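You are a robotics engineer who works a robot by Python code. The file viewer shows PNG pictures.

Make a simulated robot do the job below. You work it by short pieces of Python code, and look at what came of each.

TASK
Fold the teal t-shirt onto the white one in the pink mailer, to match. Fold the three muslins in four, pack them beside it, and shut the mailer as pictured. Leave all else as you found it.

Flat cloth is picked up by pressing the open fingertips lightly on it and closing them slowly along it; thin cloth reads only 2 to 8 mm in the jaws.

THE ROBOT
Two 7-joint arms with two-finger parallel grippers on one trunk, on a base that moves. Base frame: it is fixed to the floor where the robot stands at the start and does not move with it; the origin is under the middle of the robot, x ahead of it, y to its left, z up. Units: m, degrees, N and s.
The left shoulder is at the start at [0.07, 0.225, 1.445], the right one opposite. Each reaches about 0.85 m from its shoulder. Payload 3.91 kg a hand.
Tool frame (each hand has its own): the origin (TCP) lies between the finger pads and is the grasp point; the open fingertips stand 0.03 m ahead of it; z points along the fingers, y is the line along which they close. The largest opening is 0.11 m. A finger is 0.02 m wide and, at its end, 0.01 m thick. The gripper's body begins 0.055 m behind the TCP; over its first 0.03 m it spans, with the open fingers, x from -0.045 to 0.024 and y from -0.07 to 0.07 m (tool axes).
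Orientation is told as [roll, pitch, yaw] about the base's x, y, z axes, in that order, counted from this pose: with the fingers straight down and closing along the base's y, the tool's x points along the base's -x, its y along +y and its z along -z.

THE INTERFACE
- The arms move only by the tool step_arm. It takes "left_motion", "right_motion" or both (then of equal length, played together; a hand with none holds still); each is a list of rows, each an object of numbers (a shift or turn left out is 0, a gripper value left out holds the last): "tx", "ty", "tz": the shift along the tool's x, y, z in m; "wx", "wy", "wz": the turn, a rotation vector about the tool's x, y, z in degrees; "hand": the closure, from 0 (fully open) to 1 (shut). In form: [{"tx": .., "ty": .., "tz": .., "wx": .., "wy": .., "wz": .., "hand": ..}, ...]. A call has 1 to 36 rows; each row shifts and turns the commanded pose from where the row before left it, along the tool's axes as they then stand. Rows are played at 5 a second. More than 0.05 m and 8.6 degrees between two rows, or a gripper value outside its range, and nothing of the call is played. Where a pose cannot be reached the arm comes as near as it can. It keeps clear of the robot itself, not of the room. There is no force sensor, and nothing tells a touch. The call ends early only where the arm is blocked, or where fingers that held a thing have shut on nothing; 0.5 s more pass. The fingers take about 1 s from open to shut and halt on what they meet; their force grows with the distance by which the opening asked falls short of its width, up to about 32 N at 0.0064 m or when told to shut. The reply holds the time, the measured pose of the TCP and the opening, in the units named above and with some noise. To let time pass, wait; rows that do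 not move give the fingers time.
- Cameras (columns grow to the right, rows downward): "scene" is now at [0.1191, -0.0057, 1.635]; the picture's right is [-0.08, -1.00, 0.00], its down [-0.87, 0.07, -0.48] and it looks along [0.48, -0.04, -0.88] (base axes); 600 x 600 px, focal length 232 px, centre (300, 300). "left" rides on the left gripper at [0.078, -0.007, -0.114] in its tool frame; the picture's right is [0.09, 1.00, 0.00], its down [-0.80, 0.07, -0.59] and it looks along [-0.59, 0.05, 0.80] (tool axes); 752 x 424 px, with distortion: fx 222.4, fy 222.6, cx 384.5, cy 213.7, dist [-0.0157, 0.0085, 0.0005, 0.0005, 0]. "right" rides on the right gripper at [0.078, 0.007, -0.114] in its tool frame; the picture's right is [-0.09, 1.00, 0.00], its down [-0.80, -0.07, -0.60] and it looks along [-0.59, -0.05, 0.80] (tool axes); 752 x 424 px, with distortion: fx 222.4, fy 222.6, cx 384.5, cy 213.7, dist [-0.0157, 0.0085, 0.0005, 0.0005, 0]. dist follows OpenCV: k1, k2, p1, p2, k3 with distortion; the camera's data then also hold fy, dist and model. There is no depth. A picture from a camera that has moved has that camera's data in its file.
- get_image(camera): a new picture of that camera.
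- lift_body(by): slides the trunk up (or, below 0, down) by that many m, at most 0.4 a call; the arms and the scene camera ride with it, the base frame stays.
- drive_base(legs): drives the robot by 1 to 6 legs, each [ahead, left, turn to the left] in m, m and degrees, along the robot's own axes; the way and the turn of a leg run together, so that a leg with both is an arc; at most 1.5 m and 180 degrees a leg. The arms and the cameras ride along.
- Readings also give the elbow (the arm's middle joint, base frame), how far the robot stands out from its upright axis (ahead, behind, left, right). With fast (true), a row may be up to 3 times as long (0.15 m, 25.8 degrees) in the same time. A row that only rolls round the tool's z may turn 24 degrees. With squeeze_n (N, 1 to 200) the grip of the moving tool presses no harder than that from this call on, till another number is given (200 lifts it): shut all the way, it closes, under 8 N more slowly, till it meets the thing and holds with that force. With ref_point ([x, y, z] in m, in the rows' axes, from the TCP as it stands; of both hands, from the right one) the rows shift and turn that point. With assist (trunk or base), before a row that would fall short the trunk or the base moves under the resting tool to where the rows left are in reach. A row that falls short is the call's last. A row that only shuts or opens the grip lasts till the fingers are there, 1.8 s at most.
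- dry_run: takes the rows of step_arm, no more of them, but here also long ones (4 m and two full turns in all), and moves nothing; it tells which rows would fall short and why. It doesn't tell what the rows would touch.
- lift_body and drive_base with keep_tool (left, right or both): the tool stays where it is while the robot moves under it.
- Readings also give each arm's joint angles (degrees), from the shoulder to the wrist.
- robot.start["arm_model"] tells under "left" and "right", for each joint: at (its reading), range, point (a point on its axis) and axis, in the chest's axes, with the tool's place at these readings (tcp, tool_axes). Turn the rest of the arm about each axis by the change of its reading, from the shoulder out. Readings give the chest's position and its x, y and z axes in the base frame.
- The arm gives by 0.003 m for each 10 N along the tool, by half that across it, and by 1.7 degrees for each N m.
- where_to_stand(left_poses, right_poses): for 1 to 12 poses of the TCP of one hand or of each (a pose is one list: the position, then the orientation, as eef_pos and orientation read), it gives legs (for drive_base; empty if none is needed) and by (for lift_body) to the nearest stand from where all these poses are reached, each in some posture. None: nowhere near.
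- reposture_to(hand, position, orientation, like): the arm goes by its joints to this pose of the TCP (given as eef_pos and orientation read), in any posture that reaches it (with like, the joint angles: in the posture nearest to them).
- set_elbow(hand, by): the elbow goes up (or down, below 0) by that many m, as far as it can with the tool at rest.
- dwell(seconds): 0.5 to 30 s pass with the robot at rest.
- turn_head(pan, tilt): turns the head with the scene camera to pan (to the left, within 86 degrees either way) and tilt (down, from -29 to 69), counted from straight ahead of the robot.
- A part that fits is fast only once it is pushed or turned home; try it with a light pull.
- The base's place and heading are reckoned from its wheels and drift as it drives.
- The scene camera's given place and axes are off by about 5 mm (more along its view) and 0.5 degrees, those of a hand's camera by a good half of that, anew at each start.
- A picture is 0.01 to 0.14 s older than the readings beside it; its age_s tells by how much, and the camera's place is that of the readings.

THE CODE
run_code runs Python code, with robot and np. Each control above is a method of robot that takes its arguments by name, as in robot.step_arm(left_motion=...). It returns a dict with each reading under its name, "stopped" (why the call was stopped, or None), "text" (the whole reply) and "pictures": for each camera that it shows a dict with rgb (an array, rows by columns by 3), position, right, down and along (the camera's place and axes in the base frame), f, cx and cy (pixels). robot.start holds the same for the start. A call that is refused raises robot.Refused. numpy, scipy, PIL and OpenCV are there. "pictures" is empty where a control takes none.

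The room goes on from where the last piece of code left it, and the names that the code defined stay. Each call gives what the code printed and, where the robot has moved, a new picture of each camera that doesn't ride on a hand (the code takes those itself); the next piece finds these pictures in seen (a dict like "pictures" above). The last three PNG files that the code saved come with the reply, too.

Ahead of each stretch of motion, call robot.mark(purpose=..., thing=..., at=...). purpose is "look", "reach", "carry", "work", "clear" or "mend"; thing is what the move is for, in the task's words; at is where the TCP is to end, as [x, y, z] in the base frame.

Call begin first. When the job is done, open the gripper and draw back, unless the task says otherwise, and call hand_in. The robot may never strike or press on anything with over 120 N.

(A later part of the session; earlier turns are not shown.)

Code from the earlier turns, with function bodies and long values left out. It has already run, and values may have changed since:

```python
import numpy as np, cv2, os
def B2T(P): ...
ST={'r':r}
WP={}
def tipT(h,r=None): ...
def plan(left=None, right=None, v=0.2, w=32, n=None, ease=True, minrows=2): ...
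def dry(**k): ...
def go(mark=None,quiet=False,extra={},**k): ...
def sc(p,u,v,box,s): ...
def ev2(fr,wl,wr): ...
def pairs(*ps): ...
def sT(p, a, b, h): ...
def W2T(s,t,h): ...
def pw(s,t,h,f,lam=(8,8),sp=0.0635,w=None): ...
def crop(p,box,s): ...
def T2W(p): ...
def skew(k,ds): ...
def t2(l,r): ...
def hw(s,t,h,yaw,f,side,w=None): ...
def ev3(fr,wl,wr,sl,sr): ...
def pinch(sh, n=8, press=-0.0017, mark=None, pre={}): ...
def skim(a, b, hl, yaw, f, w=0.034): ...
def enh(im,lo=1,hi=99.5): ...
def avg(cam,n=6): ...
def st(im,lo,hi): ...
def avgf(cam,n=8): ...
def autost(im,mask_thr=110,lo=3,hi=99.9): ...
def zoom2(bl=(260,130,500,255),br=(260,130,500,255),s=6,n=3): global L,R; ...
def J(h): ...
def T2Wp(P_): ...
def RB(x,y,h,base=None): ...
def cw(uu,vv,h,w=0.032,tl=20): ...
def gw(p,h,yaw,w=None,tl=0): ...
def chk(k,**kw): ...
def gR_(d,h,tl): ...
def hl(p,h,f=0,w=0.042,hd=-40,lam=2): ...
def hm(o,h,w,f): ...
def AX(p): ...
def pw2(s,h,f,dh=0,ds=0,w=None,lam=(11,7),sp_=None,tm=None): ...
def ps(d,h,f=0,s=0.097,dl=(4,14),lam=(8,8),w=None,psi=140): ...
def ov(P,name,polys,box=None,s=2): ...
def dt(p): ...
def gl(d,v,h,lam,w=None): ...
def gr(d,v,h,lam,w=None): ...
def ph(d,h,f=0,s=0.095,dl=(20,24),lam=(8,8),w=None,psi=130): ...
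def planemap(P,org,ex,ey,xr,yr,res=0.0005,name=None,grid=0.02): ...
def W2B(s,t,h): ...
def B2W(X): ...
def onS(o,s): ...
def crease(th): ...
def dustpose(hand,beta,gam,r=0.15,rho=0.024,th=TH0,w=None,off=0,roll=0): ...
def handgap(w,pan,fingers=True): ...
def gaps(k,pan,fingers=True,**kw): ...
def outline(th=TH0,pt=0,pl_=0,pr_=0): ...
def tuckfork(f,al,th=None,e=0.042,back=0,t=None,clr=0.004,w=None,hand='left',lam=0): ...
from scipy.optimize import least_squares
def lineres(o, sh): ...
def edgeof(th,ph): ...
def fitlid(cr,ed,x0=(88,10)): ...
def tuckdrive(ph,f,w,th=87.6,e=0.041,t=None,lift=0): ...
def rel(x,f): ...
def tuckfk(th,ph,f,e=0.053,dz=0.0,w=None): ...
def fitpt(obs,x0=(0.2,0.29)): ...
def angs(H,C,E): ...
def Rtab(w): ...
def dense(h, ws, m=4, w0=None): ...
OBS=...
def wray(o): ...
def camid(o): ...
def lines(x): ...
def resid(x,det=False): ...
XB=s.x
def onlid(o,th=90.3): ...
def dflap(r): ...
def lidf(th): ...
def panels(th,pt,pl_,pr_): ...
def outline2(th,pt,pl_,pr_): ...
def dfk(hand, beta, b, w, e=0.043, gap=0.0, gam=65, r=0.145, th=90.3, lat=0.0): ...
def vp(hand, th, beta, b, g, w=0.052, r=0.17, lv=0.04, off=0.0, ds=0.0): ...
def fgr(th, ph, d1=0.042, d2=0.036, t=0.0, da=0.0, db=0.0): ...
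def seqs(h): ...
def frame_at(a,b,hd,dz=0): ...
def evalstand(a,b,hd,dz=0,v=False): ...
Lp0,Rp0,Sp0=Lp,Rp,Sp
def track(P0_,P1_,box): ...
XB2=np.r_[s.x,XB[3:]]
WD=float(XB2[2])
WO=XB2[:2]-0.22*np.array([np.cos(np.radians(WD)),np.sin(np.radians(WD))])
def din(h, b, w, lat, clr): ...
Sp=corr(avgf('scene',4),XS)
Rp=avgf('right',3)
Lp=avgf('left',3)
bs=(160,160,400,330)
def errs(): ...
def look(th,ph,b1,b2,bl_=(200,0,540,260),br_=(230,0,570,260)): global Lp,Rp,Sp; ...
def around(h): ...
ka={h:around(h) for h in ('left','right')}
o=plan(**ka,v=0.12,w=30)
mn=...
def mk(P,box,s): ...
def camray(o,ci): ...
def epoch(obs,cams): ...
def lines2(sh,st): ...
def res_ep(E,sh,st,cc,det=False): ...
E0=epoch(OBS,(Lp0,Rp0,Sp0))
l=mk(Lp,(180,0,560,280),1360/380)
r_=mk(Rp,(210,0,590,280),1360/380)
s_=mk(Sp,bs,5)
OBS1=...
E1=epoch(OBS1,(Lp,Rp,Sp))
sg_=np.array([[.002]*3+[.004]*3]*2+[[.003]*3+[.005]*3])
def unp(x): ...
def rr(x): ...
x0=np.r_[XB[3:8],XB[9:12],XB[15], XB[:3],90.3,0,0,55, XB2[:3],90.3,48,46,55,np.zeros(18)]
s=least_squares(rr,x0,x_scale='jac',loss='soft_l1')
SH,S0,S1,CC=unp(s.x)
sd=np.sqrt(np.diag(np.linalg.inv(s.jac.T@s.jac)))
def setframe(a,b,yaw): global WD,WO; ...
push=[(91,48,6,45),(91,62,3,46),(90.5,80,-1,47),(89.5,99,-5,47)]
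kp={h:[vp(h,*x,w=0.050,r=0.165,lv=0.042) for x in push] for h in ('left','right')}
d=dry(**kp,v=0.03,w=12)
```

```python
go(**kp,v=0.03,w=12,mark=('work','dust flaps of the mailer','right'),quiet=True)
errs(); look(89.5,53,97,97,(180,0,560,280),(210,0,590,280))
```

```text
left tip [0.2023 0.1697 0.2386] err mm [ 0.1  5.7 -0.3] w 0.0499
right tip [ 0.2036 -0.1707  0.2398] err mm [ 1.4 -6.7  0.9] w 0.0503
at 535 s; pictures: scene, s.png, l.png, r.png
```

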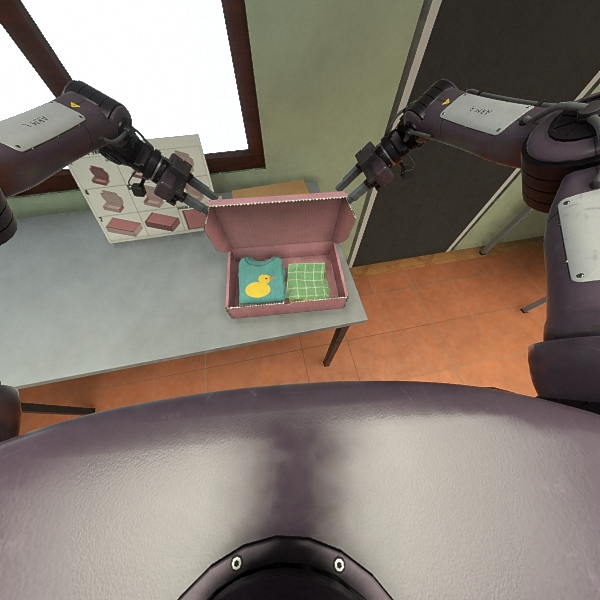

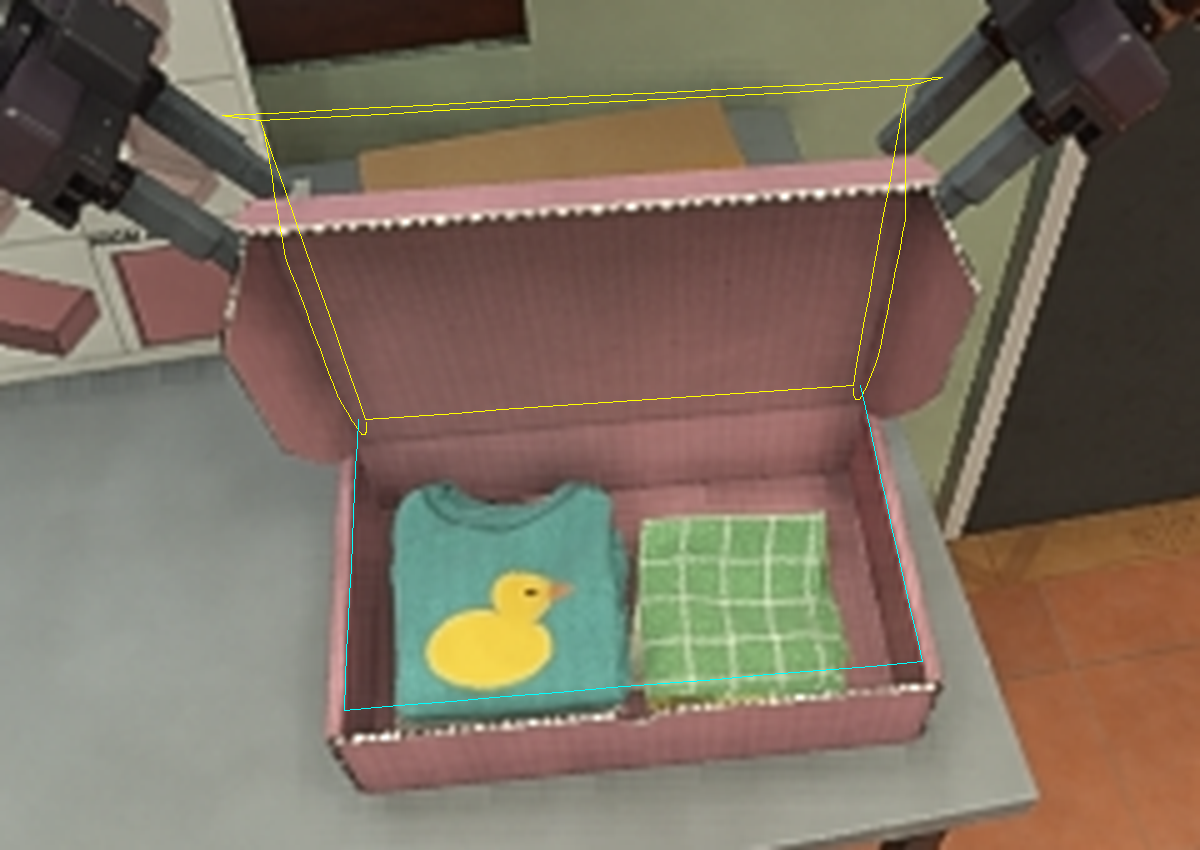

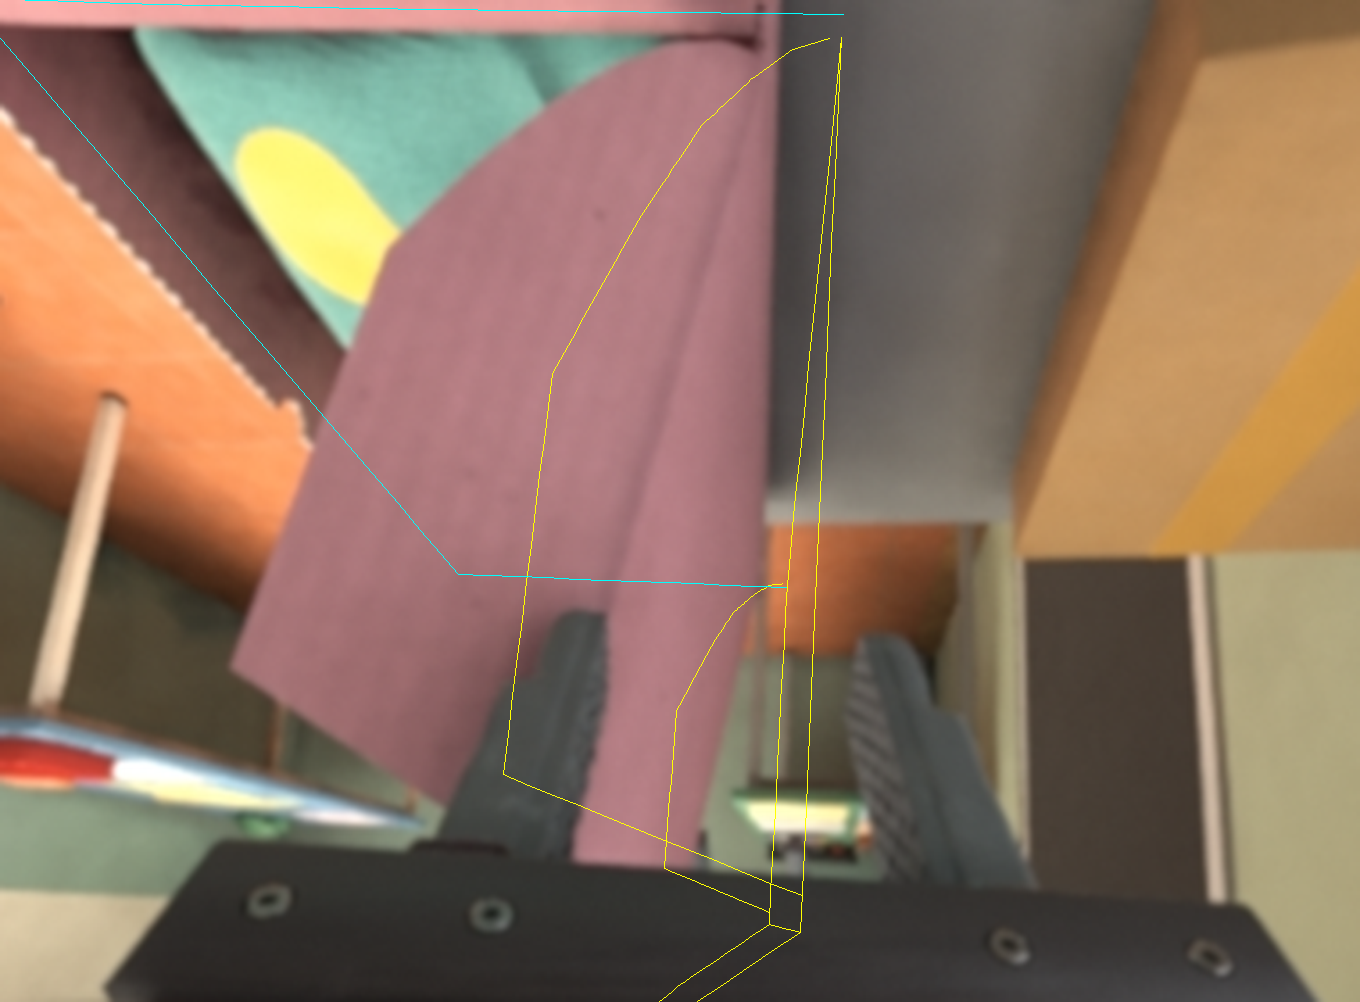

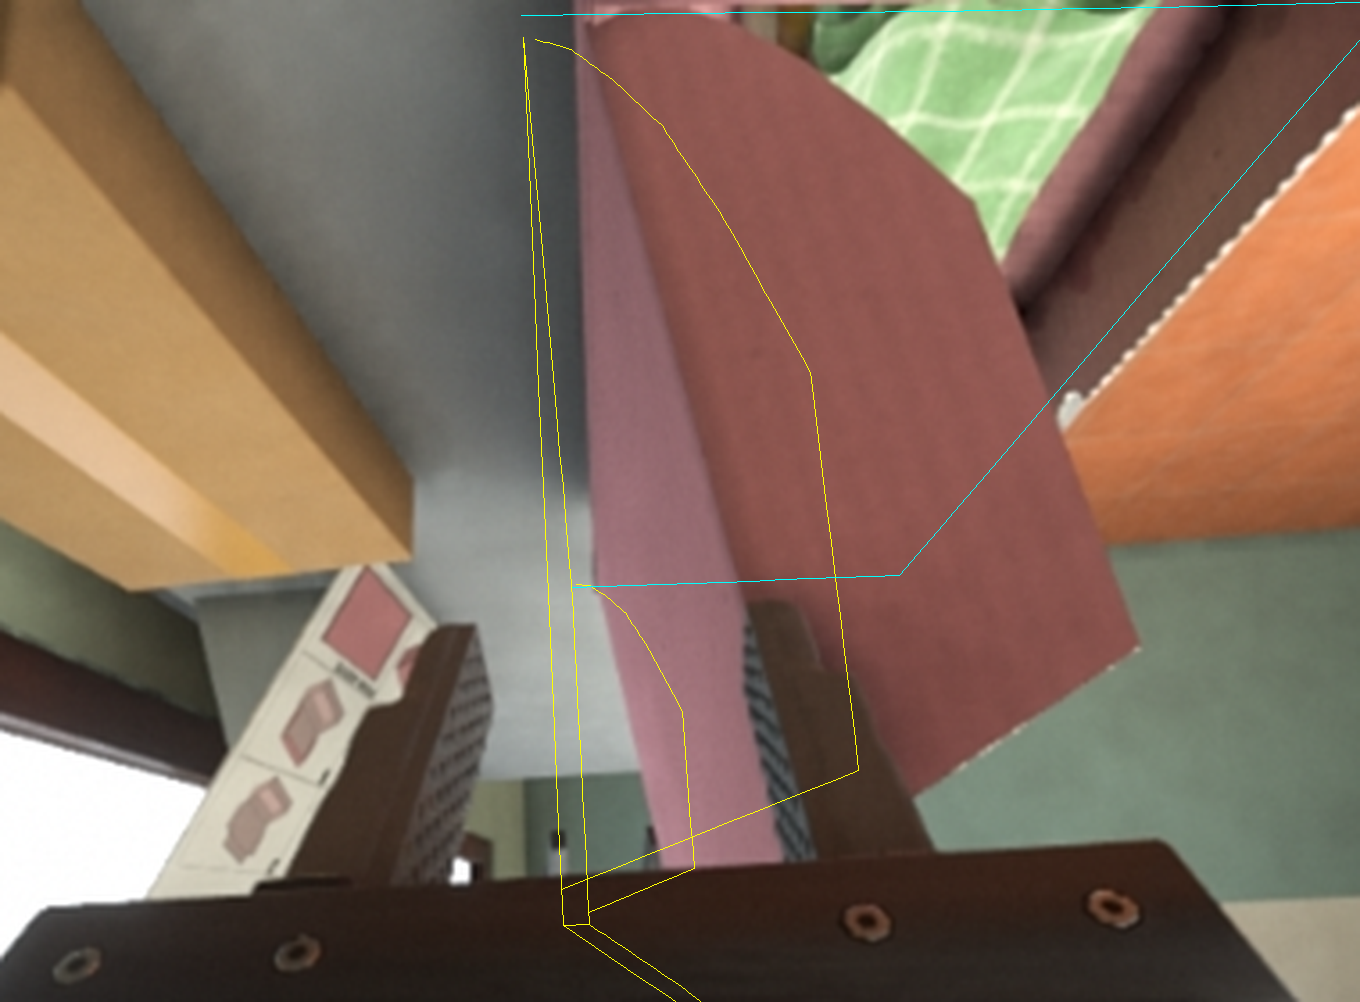

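```python
hc=W2T(0.22-0.0175,0,0); setframe(hc[0],hc[1],WD-0.5)
def redo(h,b=-42,g=52):
    sg=1 if h=='left' else -1; a=WP[h].copy(); p=T2W(a[:3]); a[:3]=W2T(p[0]+0.004,sg*0.222,p[2]); a[6]=0.054
    c=vp(h,90.5,48,b,g,w=0.064,r=0.115,lv=0.05,off=0.02)
    return dense(h,[a,c],3)
for b,g in ((-42,52),(-42,60),(-30,52)):
    kr={h:redo(h,b,g) for h in ('left','right')}
    print(b,g); d=dry(**kr,v=0.08,w=22); sl,sr=J('left'),J('right')
    seq=[(86,58,b+2,g),(86,75,b+6,g),(87,98,-27,g),(60,98,-28,40),(36,98,-28,28)]
    for a_,b_ in zip(kr['left'][2::3]+[vp('left',*x,w=0.064,r=0.115,lv=0.05) for x in seq],kr['right'][2::3]+[vp('right',*x,w=0.064,r=0.115,lv=0.05) for x in seq]):
        e=ev3(ST['r'],a_,b_,sl,sr); sl,sr=e[3],e[4]; print('  ',e)
kr={h:redo(h) for h in ('left','right')}
o=plan(**kr,v=0.08,w=22)
for q in o['right'][1]: print(T2W(q[:3]),{k:(round(v[0],3),v[1]) for k,v in handgap(q,panels(90.5,53,48,48)).items() if k in('lid','tuck','dr')})
```

```text
-42 52
rows 14 left hand would fall short: row 10, 11, 12, 13, 14 (row 10: joint 3 at its end (1 is at the shoulder); short by 0.007 m and 4.0 degrees; no clear posture reaches the last pose from here; it does with the base 0.1 m ahead and 0.0 to the left; it does with the tool turned by [3.0, -27.0, 13.0] degrees about the base axes; with assist the robot looks for a place from which the rows are in reach)
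right hand would fall short: row 8, 9, 10, 11, 12, 13, 14 (row 8: the arm is stretched; short by 0.004 m and 2.0 degrees; no clear posture reaches the last pose from here; it does with the base 0.1 m ahead and 0.0 to the left; it does with the tool turned by [-6.0, -26.0, -13.0] degrees about the base axes; with assist the robot looks for a place from which the rows are in reach)
   (0, 0, 0.34, [98, 25, -131, 34, -48, 76, 30], [99, 24, -138, 36, -26, 80, 48])
   (56, 46, 0.34, [93, 14, -143, 27, -37, 83, 12], [81, 11, -143, 6, 25, 102, 67])
   (25, 15, 0.328, [96, 12, -143, 32, -48, 80, 3], [80, 11, -143, 6, 39, 102, 80])
   (12, 5, 0.313, [96, 12, -143, 32, -47, 81, 8], [79, 10, -143, 6, 44, 101, 88])
   (0, 0, 0.29, [94, 11, -140, 30, -50, 80, 13], [78, 10, -142, 6, 56, 97, 107])
   (0, 43, 0.296, [96, 44, -121, 76, -34, 43, 9], [71, 15, -141, 6, 80, 84, 105])
   (0, 62, 0.302, [88, 54, -121, 85, -15, 36, -7], [61, 18, -133, 6, 80, 76, 76])
-42 60
rows 14 left hand would fall short: row 9, 10, 11, 12, 13, 14 (row 9: joint 3 at its end (1 is at the shoulder); short by 0.006 m and 4.0 degrees; no clear posture reaches the last pose from here; it does with the base 0.1 m ahead and 0.0 to the left; it does with the tool turned by [21.0, -21.0, 0.0] degrees about the base axes; with assist the robot looks for a place from which the rows are in reach)
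right hand would fall short: row 9, 10, 11, 12, 13, 14 (row 9: joint 3 at its end (1 is at the shoulder); short by 0.005 m and 3.0 degrees; no clear posture reaches the last pose from here; it does with the base 0.1 m ahead and 0.0 to the left; it does with the tool turned by [-5.0, -28.0, -11.0] degrees about the base axes; with assist the robot looks for a place from which the rows are in reach)
   (0, 0, 0.34, [98, 25, -131, 34, -48, 76, 30], [99, 24, -138, 36, -26, 80, 48])
   (46, 50, 0.34, [96, 11, -143, 29, -54, 74, -2], [96, 10, -143, 28, -53, 74, -2])
   (14, 17, 0.305, [97, 9, -143, 31, -58, 73, -4], [97, 8, -143, 31, -57, 73, -4])
   (3, 7, 0.291, [97, 9, -143, 32, -57, 74, 1], [97, 8, -143, 31, -56, 74, 1])
   (0, 0, 0.278, [97, 11, -134, 33, -63, 67, 6], [96, 8, -138, 30, -60, 71, 6])
   (0, 0, 0.291, [91, 45, -110, 74, -43, 40, 3], [91, 43, -110, 72, -44, 42, 1])
   (0, 0, 0.291, [81, 55, -110, 85, -24, 35, -12], [81, 53, -109, 83, -25, 36, -13])
-30 52
rows 11 left hand would fall short: row 9, 10, 11 (row 9: the arm is stretched; short by 0.01 m and 4.0 degrees; no clear posture reaches the last pose from here; it does with the base 0.1 m ahead and 0.0 to the left; it does with the tool turned by [9.0, -26.0, 13.0] degrees about the base axes; with assist the robot looks for a place from which the rows are in reach)
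right hand would fall short: row 8, 9, 10, 11 (row 8: the arm is stretched; short by 0.009 m and 4.0 degrees; no clear posture reaches the last pose from here; it does with the base 0.1 m ahead and 0.0 to the left; it does with the tool turned by [-12.0, -24.0, -13.0] degrees about the base axes; with assist the robot looks for a place from which the rows are in reach)
   (0, 0, 0.34, [98, 25, -131, 34, -48, 76, 30], [99, 24, -138, 36, -26, 80, 48])
   (24, 30, 0.34, [81, 13, -143, 6, 18, 98, 70], [81, 12, -143, 6, 17, 98, 68])
   (0, 2, 0.34, [79, 14, -142, 6, 50, 97, 98], [79, 12, -143, 6, 43, 97, 91])
   (0, 0, 0.335, [77, 14, -142, 6, 65, 95, 116], [78, 13, -142, 6, 59, 95, 110])
   (0, 0, 0.29, [78, 12, -142, 7, 62, 96, 113], [79, 10, -143, 7, 56, 96, 107])
   (48, 43, 0.299, [70, 16, -139, 6, 80, 85, 105], [71, 15, -141, 6, 80, 84, 105])
   (67, 62, 0.307, [60, 18, -132, 6, 80, 77, 76], [61, 18, -133, 6, 80, 76, 76])
[ 0.2215 -0.1716  0.2389] {'lid': (0.024, 'f-'), 'tuck': (0.036, 'rail'), 'dr': (0.0, 'f+')}
[ 0.2224 -0.1866  0.2389] {'lid': (0.028, 'f-'), 'tuck': (0.046, 'g-'), 'dr': (0.0, 'f+')}
[ 0.2235 -0.2016  0.2389] {'lid': (0.038, 'f-'), 'tuck': (0.057, 'g-'), 'dr': (0.002, 'f+')}
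[ 0.2247 -0.217   0.2389] {'lid': (0.051, 'f-'), 'tuck': (0.069, 'f-'), 'dr': (0.013, 'f+')}
[ 0.2252 -0.2219  0.2384] {'lid': (0.055, 'f-'), 'tuck': (0.073, 'f-'), 'dr': (0.017, 'f+')}
[ 0.2254 -0.2215  0.2362] {'lid': (0.053, 'f-'), 'tuck': (0.073, 'f-'), 'dr': (0.018, 'f+')}
[ 0.2257 -0.2209  0.2329] {'lid': (0.05, 'f-'), 'tuck': (0.072, 'g-'), 'dr': (0.02, 'f+')}
[ 0.226 -0.22   0.229] {'lid': (0.048, 'f-'), 'tuck': (0.071, 'g-'), 'dr': (0.022, 'f+')}
[ 0.2264 -0.218   0.2231] {'lid': (0.045, 'f-'), 'tuck': (0.072, 'g-'), 'dr': (0.023, 'f+')}
[ 0.2269 -0.2154  0.2162] {'lid': (0.041, 'f-'), 'tuck': (0.069, 'rail'), 'dr': (0.024, 'f+')}
[ 0.2273 -0.2121  0.2092] {'lid': (0.037, 'f-'), 'tuck': (0.063, 'rail'), 'dr': (0.024, 'f+')}
[ 0.2277 -0.2074  0.2015] {'lid': (0.032, 'f-'), 'tuck': (0.056, 'rail'), 'dr': (0.024, 'f+')}
[ 0.2281 -0.2015  0.1933] {'lid': (0.028, 'f-'), 'tuck': (0.05, 'rail'), 'dr': (0.023, 'f+')}
[ 0.2283 -0.1983  0.1889] {'lid': (0.027, 'f-'), 'tuck': (0.047, 'rail'), 'dr': (0.022, 'f+')}
at 535 s; pictures: scene
```

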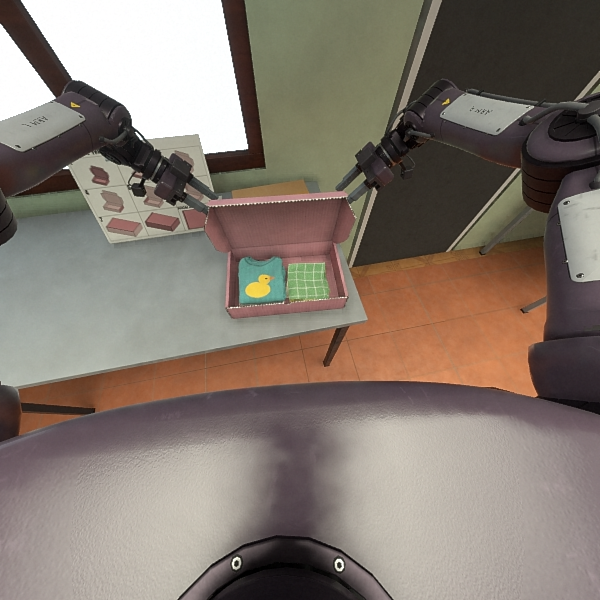

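```python
def redo(h,b=8,g=44):
    sg=1 if h=='left' else -1; a=WP[h].copy(); p=T2W(a[:3]); a[:3]=W2T(p[0]+0.002,sg*0.218,p[2]-0.004); a[6]=0.054
    c=vp(h,90.5,48,b,g,w=0.055,r=0.112,lv=0.046,off=0.014)
    return dense(h,[a,c],3)
kr={h:redo(h) for h in ('left','right')}
seq=[(90.5,48,6,44),(86.5,57,4,44),(85.5,75,0,44),(86,98,-5,44),(70,98,-17,41),(55,98,-27,36),(37,98,-28,28)]
full={h:kr[h]+[vp(h,*x,w=0.055,r=0.112,lv=0.044) for x in seq] for h in kr}
d=dry(**full,v=0.08,w=22); sl,sr=J('left'),J('right')
for a_,b_ in zip(full['left'][2:],full['right'][2:]):
    e=ev3(ST['r'],a_,b_,sl,sr); sl,sr=e[3],e[4]; print('  ',e)
for x,q in zip(seq,full['right'][6:]): print(x,{k:(round(v[0],4),v[1]) for k,v in handgap(q,panels(x[0],53,x[1],x[1])).items() if k!='dl'})
d2=dry(**kr,v=0.08,w=22)
if 'every row' in d['text'] and 'every row' in d2['text']:
    go(**kr,v=0.06,w=22,mark=('mend','dust flaps of the mailer','right'),quiet=True)
    errs(); look(90.5,53,49,47,(180,0,560,280),(210,0,590,280))
```

```text
rows 25 every row is in reach
   (0, 0, 0.34, [98, 25, -130, 35, -49, 75, 29], [99, 25, -137, 37, -27, 78, 47])
   (0, 0, 0.34, [96, 28, -124, 37, -51, 70, 31], [98, 28, -133, 41, -29, 73, 49])
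   (0, 0, 0.34, [93, 30, -118, 38, -51, 64, 33], [96, 30, -129, 43, -29, 68, 51])
   (0, 0, 0.34, [89, 32, -112, 39, -49, 59, 35], [93, 32, -125, 44, -28, 63, 53])
   (0, 0, 0.34, [89, 33, -111, 42, -50, 58, 34], [93, 32, -125, 46, -28, 63, 52])
   (0, 0, 0.34, [89, 39, -107, 52, -48, 51, 33], [95, 37, -124, 55, -27, 57, 49])
   (0, 0, 0.34, [89, 39, -108, 55, -48, 51, 31], [96, 37, -125, 58, -27, 57, 47])
   (0, 0, 0.321, [91, 34, -112, 52, -49, 55, 29], [96, 32, -127, 55, -27, 61, 46])
   (0, 0, 0.309, [91, 43, -112, 68, -41, 47, 16], [99, 39, -130, 69, -19, 53, 31])
   (0, 0, 0.298, [91, 47, -114, 76, -34, 42, 3], [101, 42, -135, 77, -13, 47, 17])
   (0, 0, 0.297, [85, 54, -115, 83, -21, 37, -9], [96, 47, -136, 82, -2, 40, 4])
(90.5, 48, 6, 44) {'lid': (0.0384, 'f+'), 'tuck': (0.0714, 'rail'), 'dr': (0.0001, 'f+'), 'box': (0.1079, 'f+')}
(86.5, 57, 4, 44) {'lid': (0.039, 'f+'), 'tuck': (0.0667, 'rail'), 'dr': (0.0007, 'f+'), 'box': (0.1039, 'f+')}
(85.5, 75, 0, 44) {'lid': (0.0212, 'f-'), 'tuck': (0.0527, 'rail'), 'dr': (0.0009, 'f+'), 'box': (0.1004, 'f+')}
(86, 98, -5, 44) {'lid': (0.0111, 'f-'), 'tuck': (0.0316, 'rail'), 'dr': (0.0014, 'f+'), 'box': (0.0999, 'f+')}
(70, 98, -17, 41) {'lid': (0.0078, 'f-'), 'tuck': (0.0285, 'rail'), 'dr': (0.0011, 'f+'), 'box': (0.0797, 'f+')}
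(55, 98, -27, 36) {'lid': (0.0036, 'f-'), 'tuck': (0.0306, 'rail'), 'dr': (0.0009, 'f+'), 'box': (0.0557, 'f+')}
(37, 98, -28, 28) {'lid': (0.0039, 'f-'), 'tuck': (0.0427, 'rail'), 'dr': (0.0015, 'f+'), 'box': (0.0212, 'f+')}
rows 9 every row is in reach
left tip [0.2325 0.2176 0.1869] err mm [ 0.3 -0.5  1. ] w 0.0558
right tip [ 0.2331 -0.219   0.1856] err mm [ 0.9 -0.9 -0.3] w 0.0542
at 538 s; pictures: scene, s.png, l.png, r.png
```

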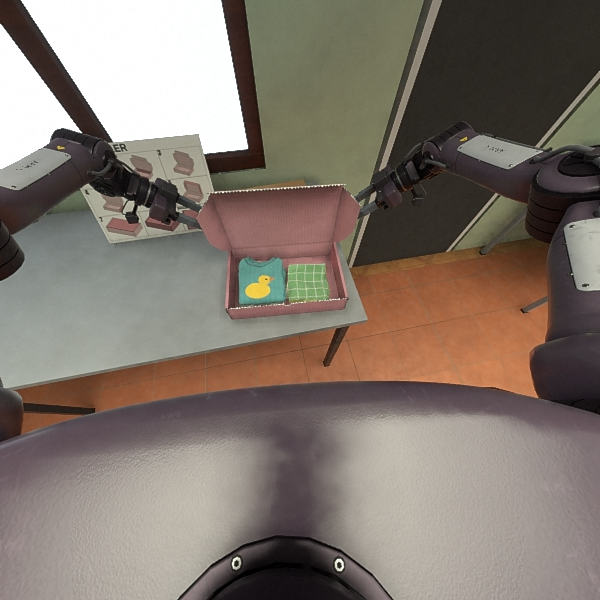

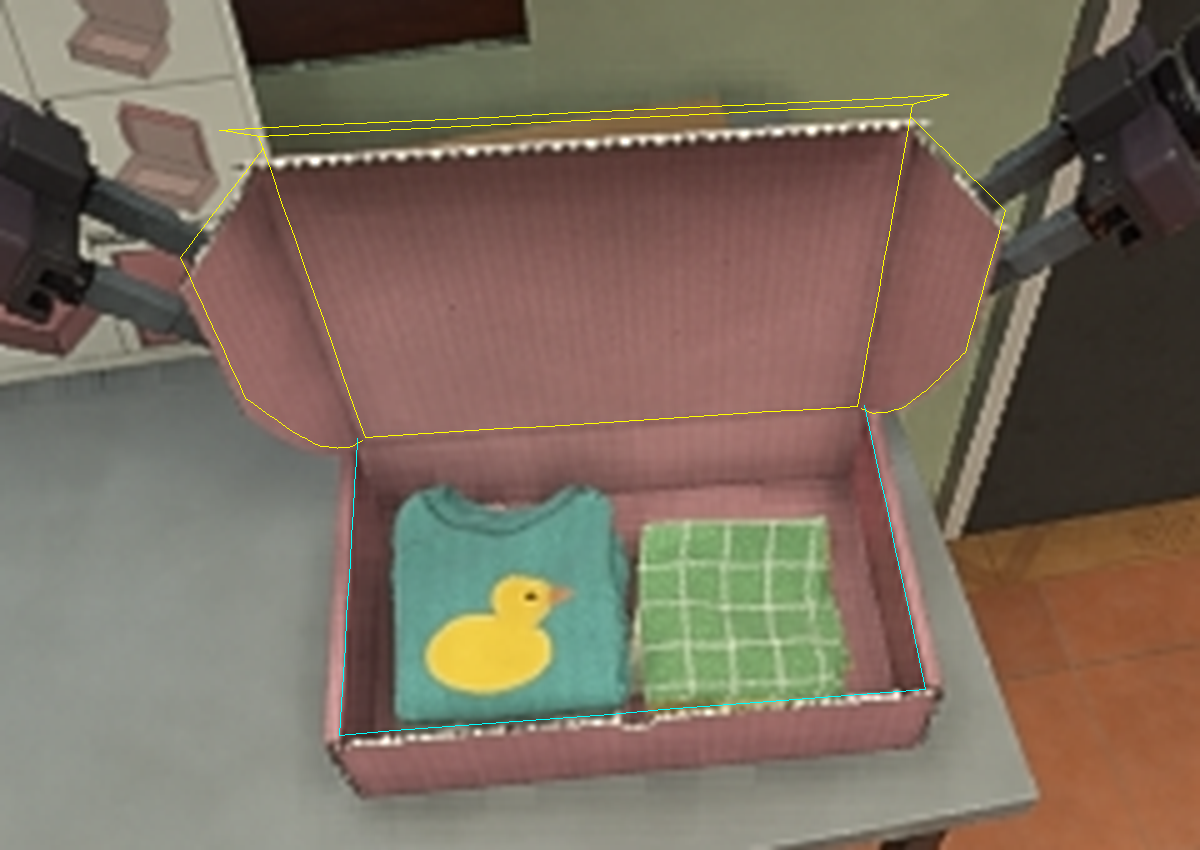

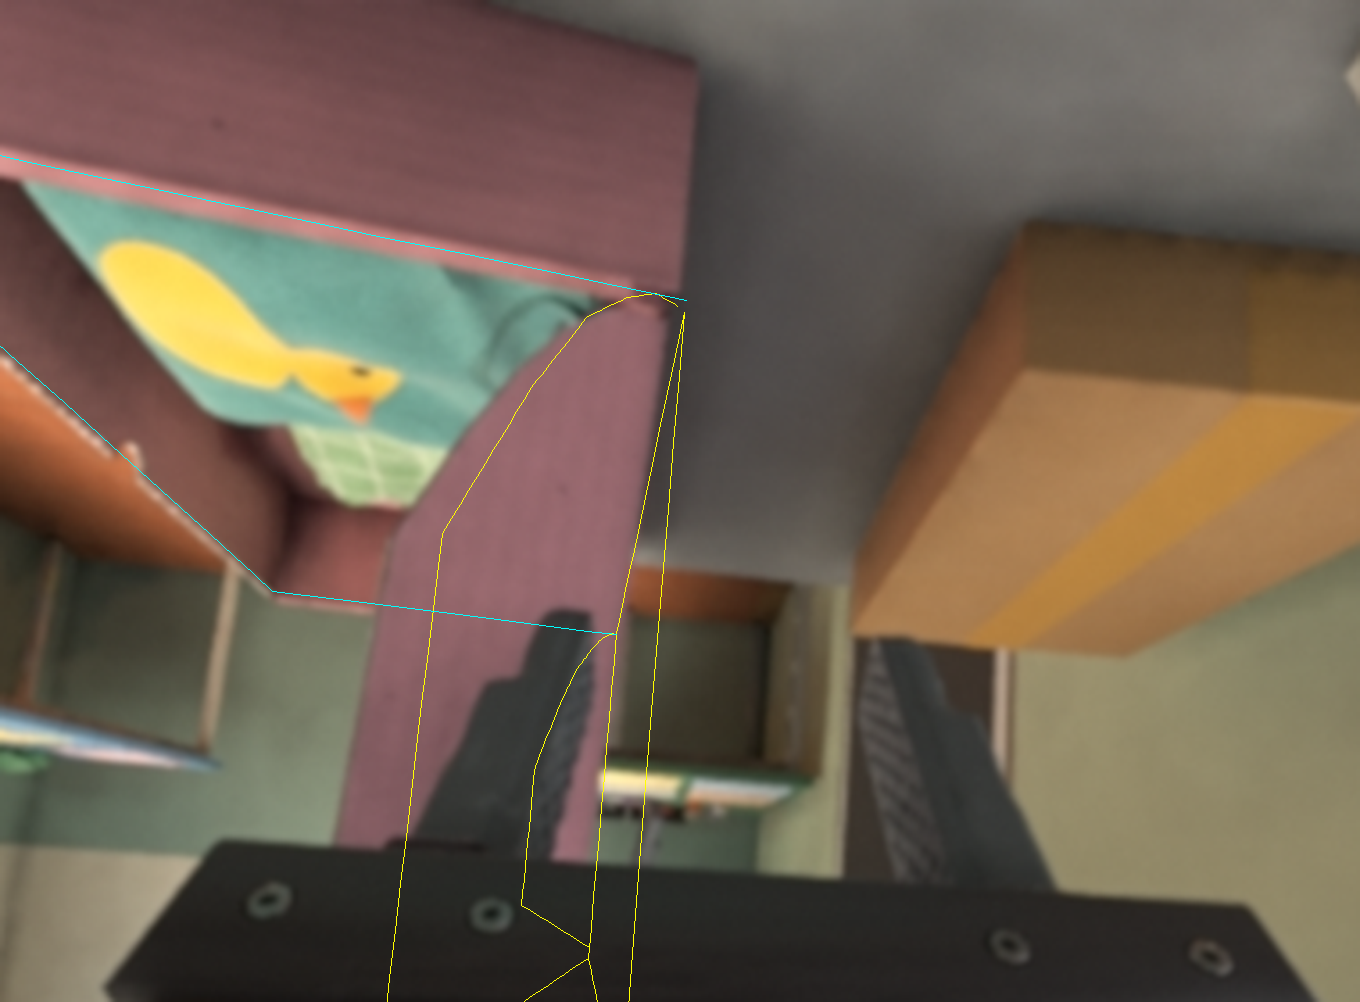

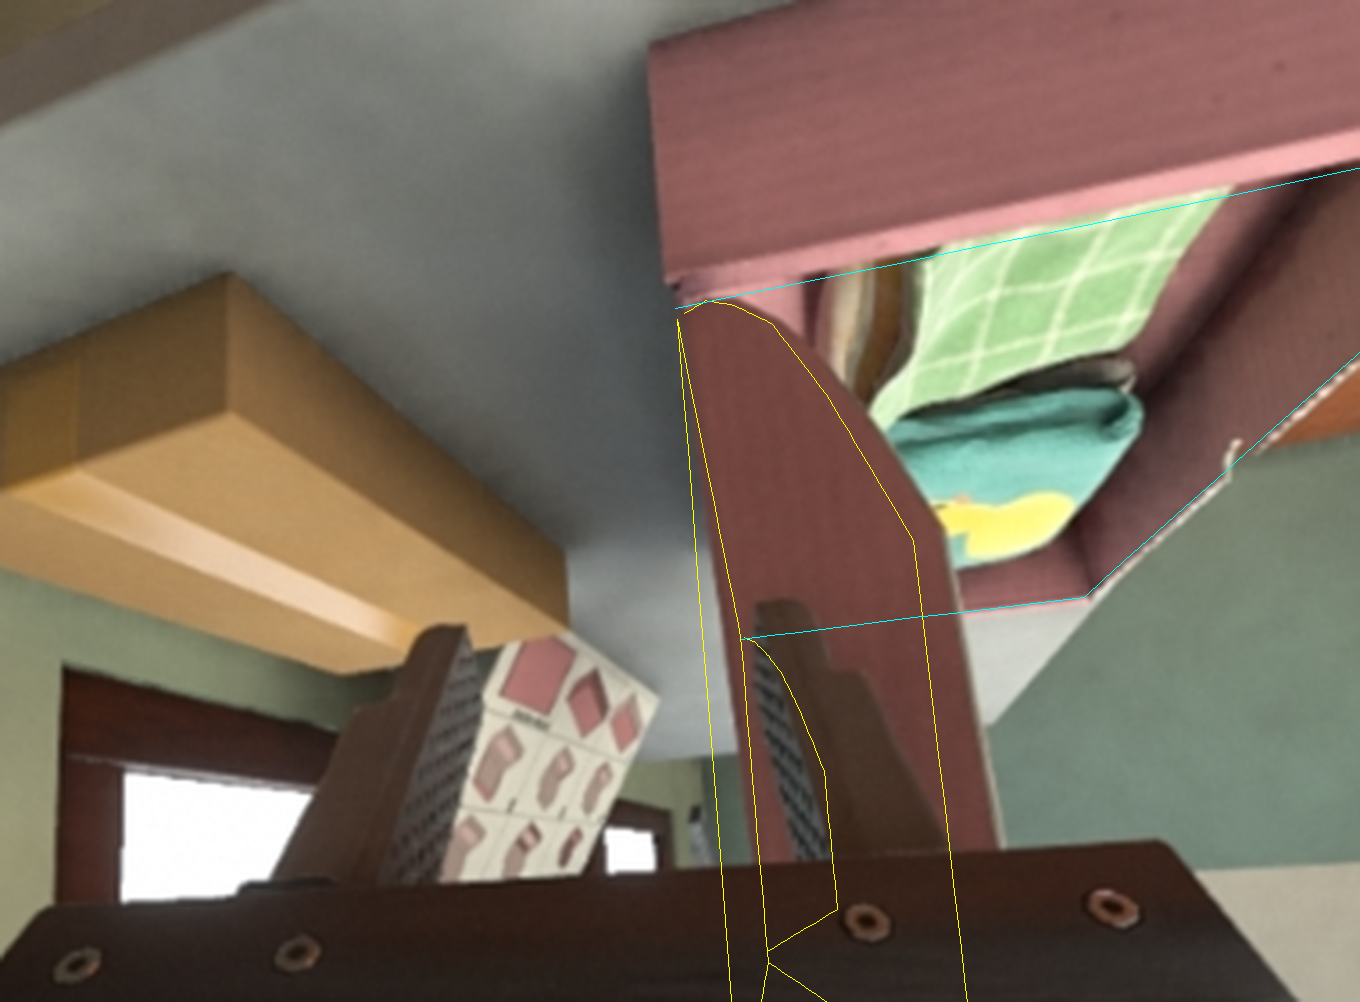

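```python
_l2=lines2
def lines2(sh,st):
    Ls=_l2(sh,st)
    for k,k2 in (('rlo','blo'),('rro','bro')): p,u=Ls[k]; Ls[k2]=(np.array([p[0],p[1],0.0]),u)
    return Ls
l=mk(Lp,(180,0,560,280),1360/380); r_=mk(Rp,(210,0,590,280),1360/380); s_=mk(Sp,bs,5)
OBS2={'rlo':l((0,147),(300,212),(630,281))+s_((342,470),(326,730)),'rli':l((0,176),(300,238),(600,297))+r_((965,612),(1085,598)),'vl':l((698,70),(683,280)),'blo':l((500,8),(695,58)),
 'dcl_o':l((668,325),(628,570),(587,850)),'del':l((392,545),(365,700),(338,840))+s_((184,288),(243,408)),
 'front':l((0,360),(100,445),(275,597))+r_((1360,360),(1270,440),(1092,595))+s_((360,742),(600,717),(900,694)),
 'rri':l((280,598),(370,608))+r_((1360,160),(1000,236),(810,275)),'rro':r_((1360,128),(1000,200),(700,268))+s_((882,425),(941,680)),'vr':r_((648,50),(667,275)),'bro':r_((650,43),(790,3)),
 'dcr_o':r_((680,330),(712,570),(750,855)),'der':r_((943,535),(972,700),(1000,840))+s_((1003,232),(965,355)),
 'te':s_((300,160),(600,141),(880,126)),'dcl':s_((280,240),(345,400)),'dcr':s_((895,200),(860,385))}
E2=epoch(OBS2,(Lp,Rp,Sp))
def unp(x): return x[:9],x[9:16],x[16:23],x[23:30],x[30:].reshape(3,6)
def rr(x):
    sh,s0,s1,s2,cc=unp(x); return np.r_[res_ep(E0,sh,s0,cc),res_ep(E1,sh,s1,cc),res_ep(E2,sh,s2,cc),(cc/sg_).ravel(),s0[4]/3,s0[5]/3,(s1[6]-s0[6])/1.5,(s2[6]-s1[6])/1.5,(s1[3]-s0[3])/1.5]
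hc=W2T(0.22,0,0)
s=least_squares(rr,np.r_[SH,S0,S1,hc[0],hc[1],WD,87,50,48,53,CC.ravel()],x_scale='jac',loss='soft_l1'); SH,S0,S1,S2,CC=unp(s.x); sd=np.sqrt(np.diag(np.linalg.inv(s.jac.T@s.jac)))
np.set_printoptions(suppress=True)
print(dict(zip('hh hr Wi Tw A LL Hd Fd FD'.split(),SH.round(4).tolist())),sd[:9].round(4)); print(S0.round(4)); print(S1.round(4)); print(S2.round(4),sd[23:30].round(4),hc,WD); print(CC.round(4)); print(res_ep(E2,SH,S2,CC,True))
```

```text
{'hh': 0.0736, 'hr': 0.0733, 'Wi': 0.171, 'Tw': 0.0093, 'A': 0.2212, 'LL': 0.219, 'Hd': 0.1655, 'Fd': 0.0643, 'FD': 0.0656} [0.001  0.0008 0.0008 0.0006 0.0009 0.0011 0.0007 0.0006 0.0008]
[ 0.2822 -0.0851 -9.8795 90.152  -1.508   0.4994 53.3052]
[ 0.2848 -0.086  -8.815  91.1455 51.2486 45.6412 51.246 ]
[ 0.2637 -0.0823 -8.8485 87.0374 50.1745 46.278  50.3626] [0.0014 0.0008 0.1793 0.3038 1.6072 1.3071 1.4597] [ 0.26790835 -0.08350766  0.        ] -9.35
[[-0.0005 -0.0013 -0.007   0.0021  0.0066 -0.0004]
 [ 0.0023 -0.0003  0.0018  0.0023 -0.0017 -0.0016]
 [ 0.0019  0.0017 -0.004   0.0004 -0.0024  0.005 ]]
{'rlo': [0.0, -0.1, -0.2, -1.0, 0.4], 'rli': [-0.2, -0.2, 0.3, -0.5, 0.1], 'vl': [0.2, 1.4], 'blo': [-0.2, 0.3], 'dcl_o': [-1.2, -1.9, -1.6], 'del': [-0.4, 0.3, 0.4, -1.2, 0.2], 'front': [0.2, -0.6, -2.0, -0.2, -0.1, -1.8, -0.2, -2.1, 0.4], 'rri': [-0.3, 0.5, 0.3, 0.2, 0.0], 'rro': [-0.1, -1.7, -1.0, -0.4, 0.4], 'vr': [0.2, 0.1], 'bro': [-0.1, -0.3], 'dcr_o': [1.4, 0.6, -0.1], 'der': [0.1, -0.3, -0.1, 0.5, 0.4], 'te': [-0.3, -0.6, 0.4], 'dcl': [1.3, 0.4], 'dcr': [1.7, 0.5]}
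at 538 s; pictures: none, as the robot has not moved
```

```python
setframe(S2[0],S2[1],S2[2]); HG=np.array([0.22,0.0736]); HW=0.1655; FDd=0.0645
seq=[(87,48,7,44,0.048),(84.5,58,5,44,0.048),(83.5,72,2,44,0.047)]
kp={h:[vp(h,*x[:4],w=0.055,r=0.112,lv=x[4]) for x in seq] for h in ('left','right')}
for x,q in zip(seq,kp['right']): print(x,T2W(q[:3]),{k:(round(v[0],4),v[1]) for k,v in handgap(q,panels(x[0],50,x[1],x[1])).items() if k!='dl'})
print(T2W(tipT('right')),T2W(tipT('left')))
d=dry(**kp,v=0.03,w=12)
if 'every row' in d['text']:
    go(**kp,v=0.03,w=12,mark=('mend','dust flaps of the mailer','right'),quiet=True)
    errs(); look(83.5,50,72,72,(180,0,560,280),(210,0,590,280))
```

```text
(87, 48, 7, 44, 0.048) [ 0.2145 -0.2091  0.1855] {'lid': (0.0423, 'f+'), 'tuck': (0.0747, 'rail'), 'dr': (0.0001, 'f+'), 'box': (0.106, 'f+')}
(84.5, 58, 5, 44, 0.048) [ 0.2032 -0.2024  0.1845] {'lid': (0.0391, 'f-'), 'tuck': (0.069, 'rail'), 'dr': (0.0007, 'f+'), 'box': (0.102, 'f+')}
(83.5, 72, 2, 44, 0.047) [ 0.1947 -0.1903  0.1834] {'lid': (0.0241, 'f-'), 'tuck': (0.0572, 'rail'), 'dr': (0.0006, 'f+'), 'box': (0.0982, 'f+')}
[ 0.2355 -0.2196  0.1856] [0.2387 0.2169 0.1869]
rows 11 every row is in reach
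left tip [0.1949 0.1907 0.184 ] err mm [0.2 0.4 0.6] w 0.0558
right tip [ 0.1957 -0.1922  0.1833] err mm [ 1.  -1.9 -0.1] w 0.0542
at 541 s; pictures: scene, s.png, l.png, r.png
```

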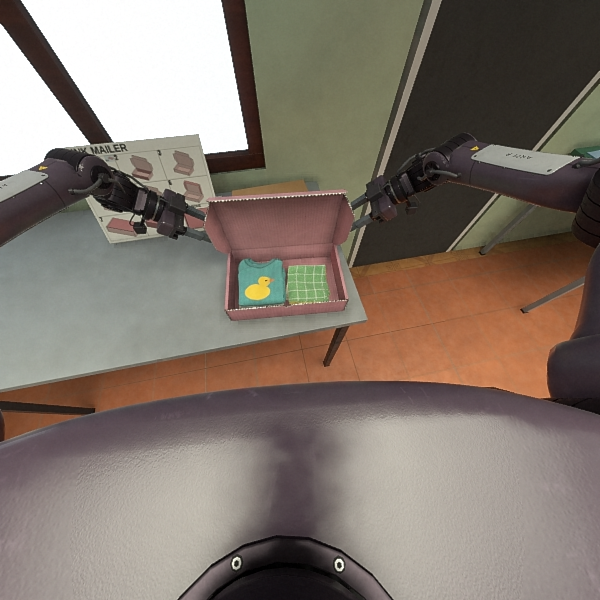

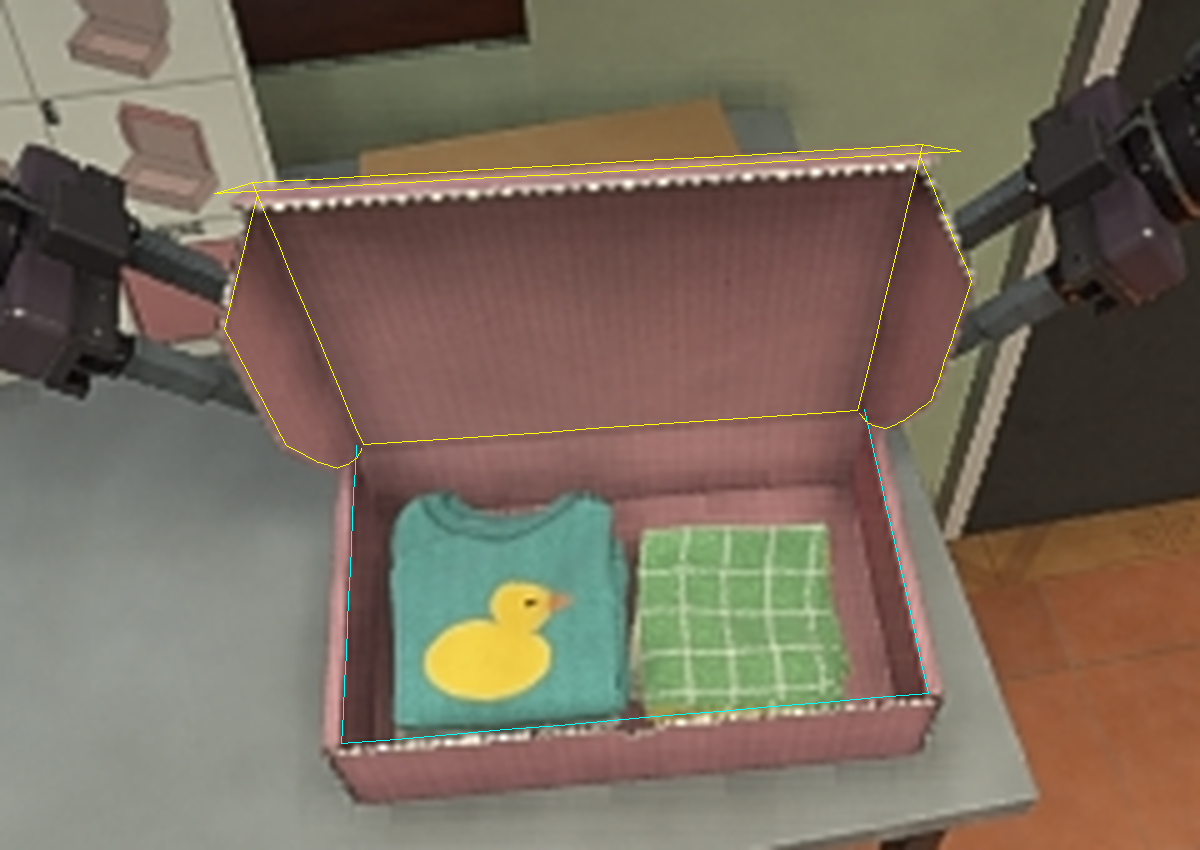

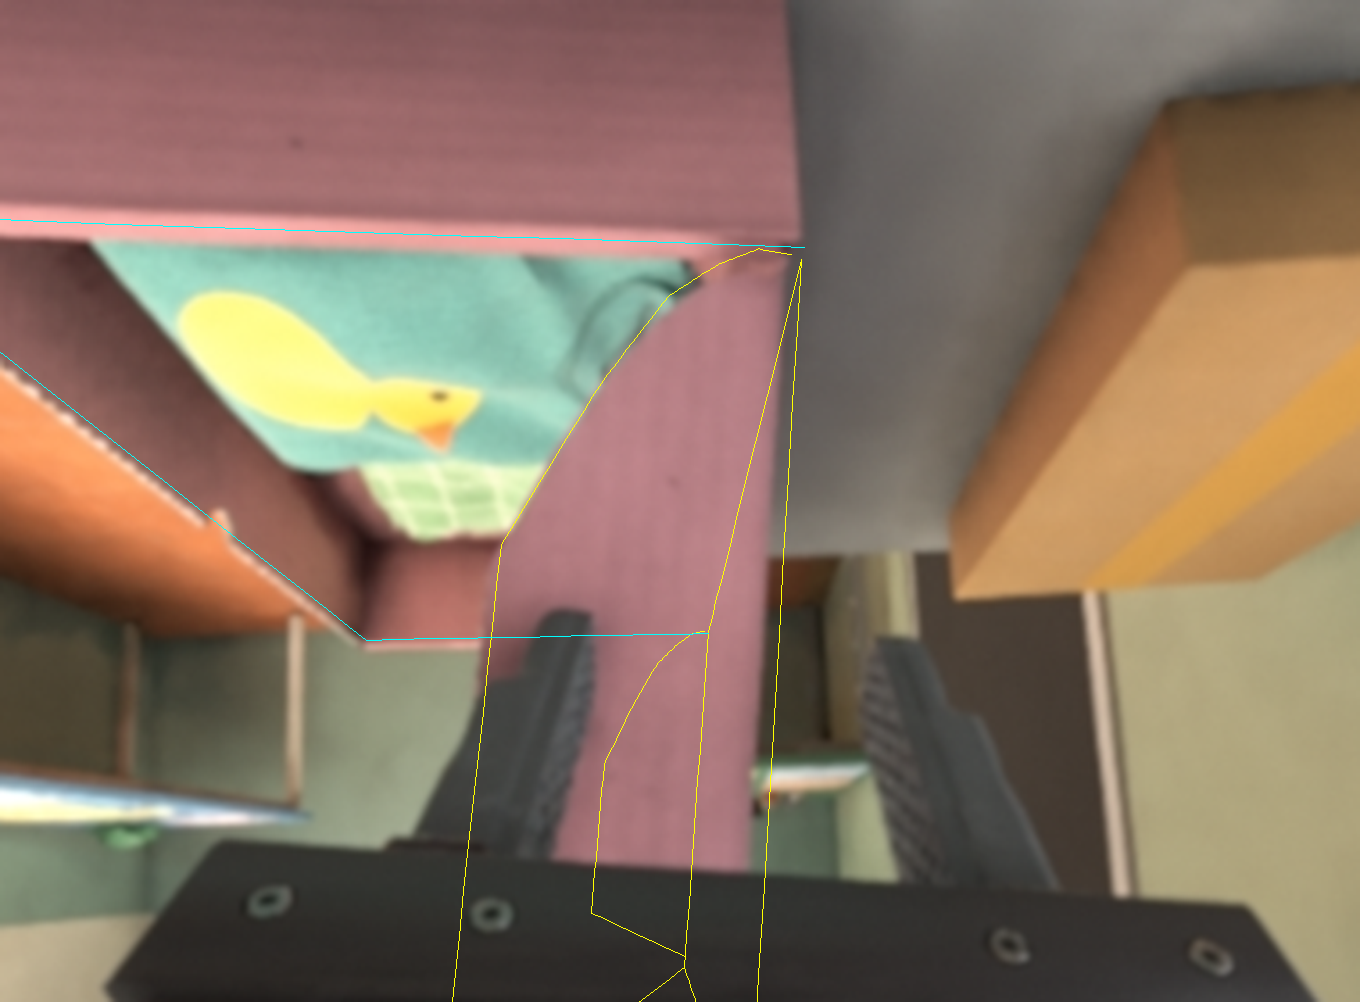

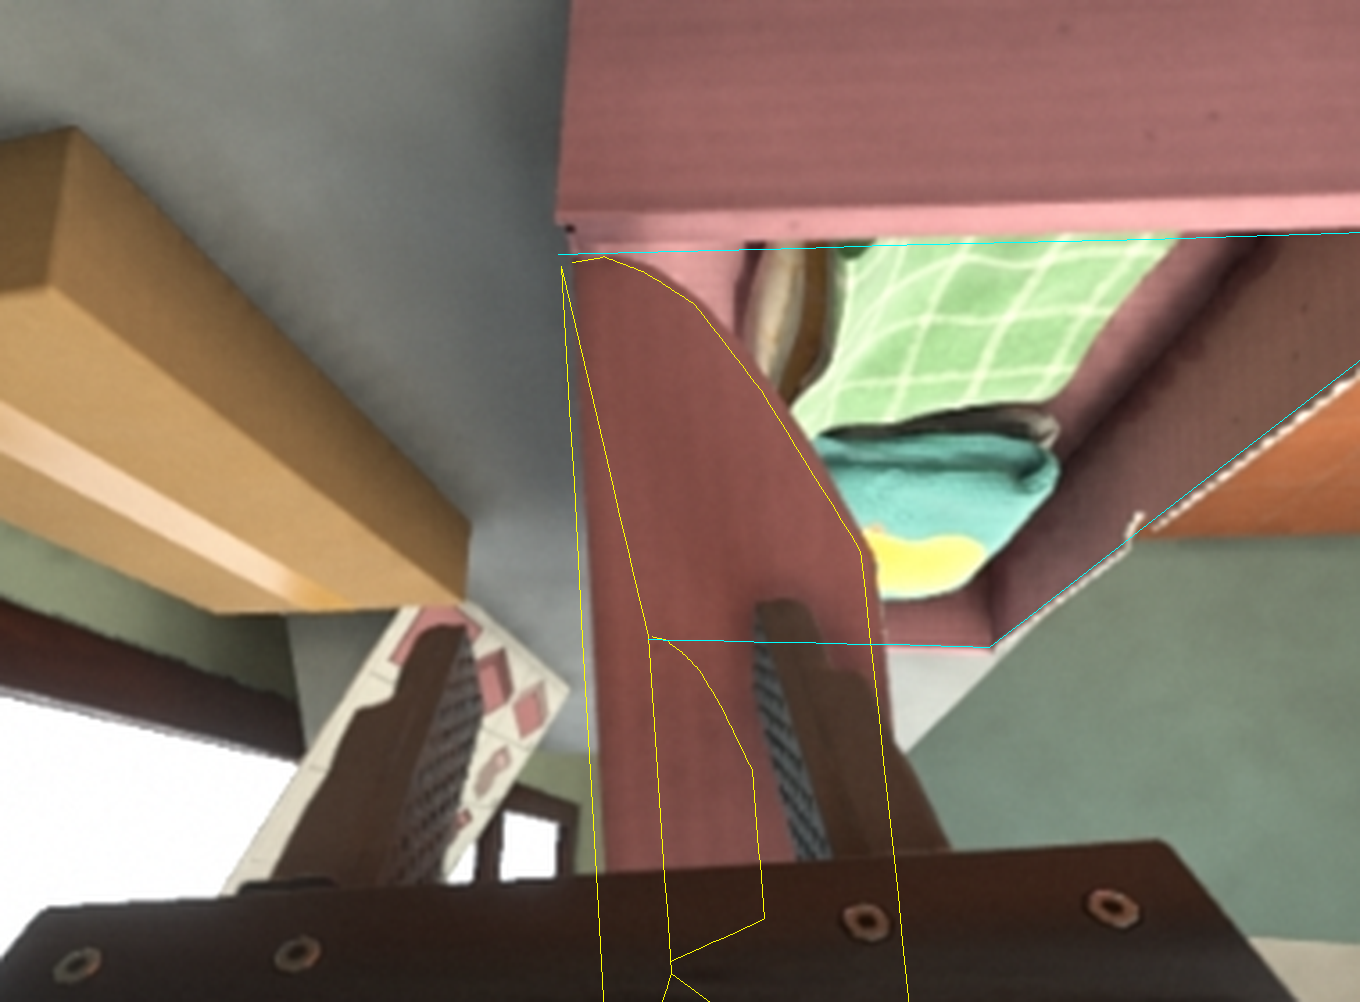

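```python
hc=W2T(0.22-0.003,0,0); setframe(hc[0],hc[1],WD)
seq=[(84.5,86,-1,44,0.044),(85.5,100,-5,44,0.0435)]
kp={h:[vp(h,*x[:4],w=0.055,r=0.112,lv=x[4]) for x in seq] for h in ('left','right')}
for x,q in zip(seq,kp['right']): print(x,T2W(q[:3]),{k:(round(v[0],4),v[1]) for k,v in handgap(q,panels(x[0],50,x[1],x[1])).items() if k!='dl'})
print(T2W(WP['right'][:3]))
go(**kp,v=0.03,w=12,mark=('work','dust flaps of the mailer','right'),quiet=True)
errs(); look(85.5,50,97,97,(180,0,560,280),(210,0,590,280))
```

```text
(84.5, 86, -1, 44, 0.044) [ 0.195  -0.1762  0.1837] {'lid': (0.0134, 'f-'), 'tuck': (0.0432, 'rail'), 'dr': (0.0012, 'f+'), 'box': (0.0979, 'f+')}
(85.5, 100, -5, 44, 0.0435) [ 0.196  -0.163   0.1841] {'lid': (0.0117, 'f-'), 'tuck': (0.0303, 'rail'), 'dr': (0.0014, 'f+'), 'box': (0.099, 'f+')}
[ 0.1977 -0.1903  0.1834]
left tip [0.1965 0.163  0.1843] err mm [0.5 0.  0.2] w 0.0558
right tip [ 0.1962 -0.164   0.1841] err mm [ 0.2 -1.   0. ] w 0.0546
at 543 s; pictures: scene, s.png, l.png, r.png
```

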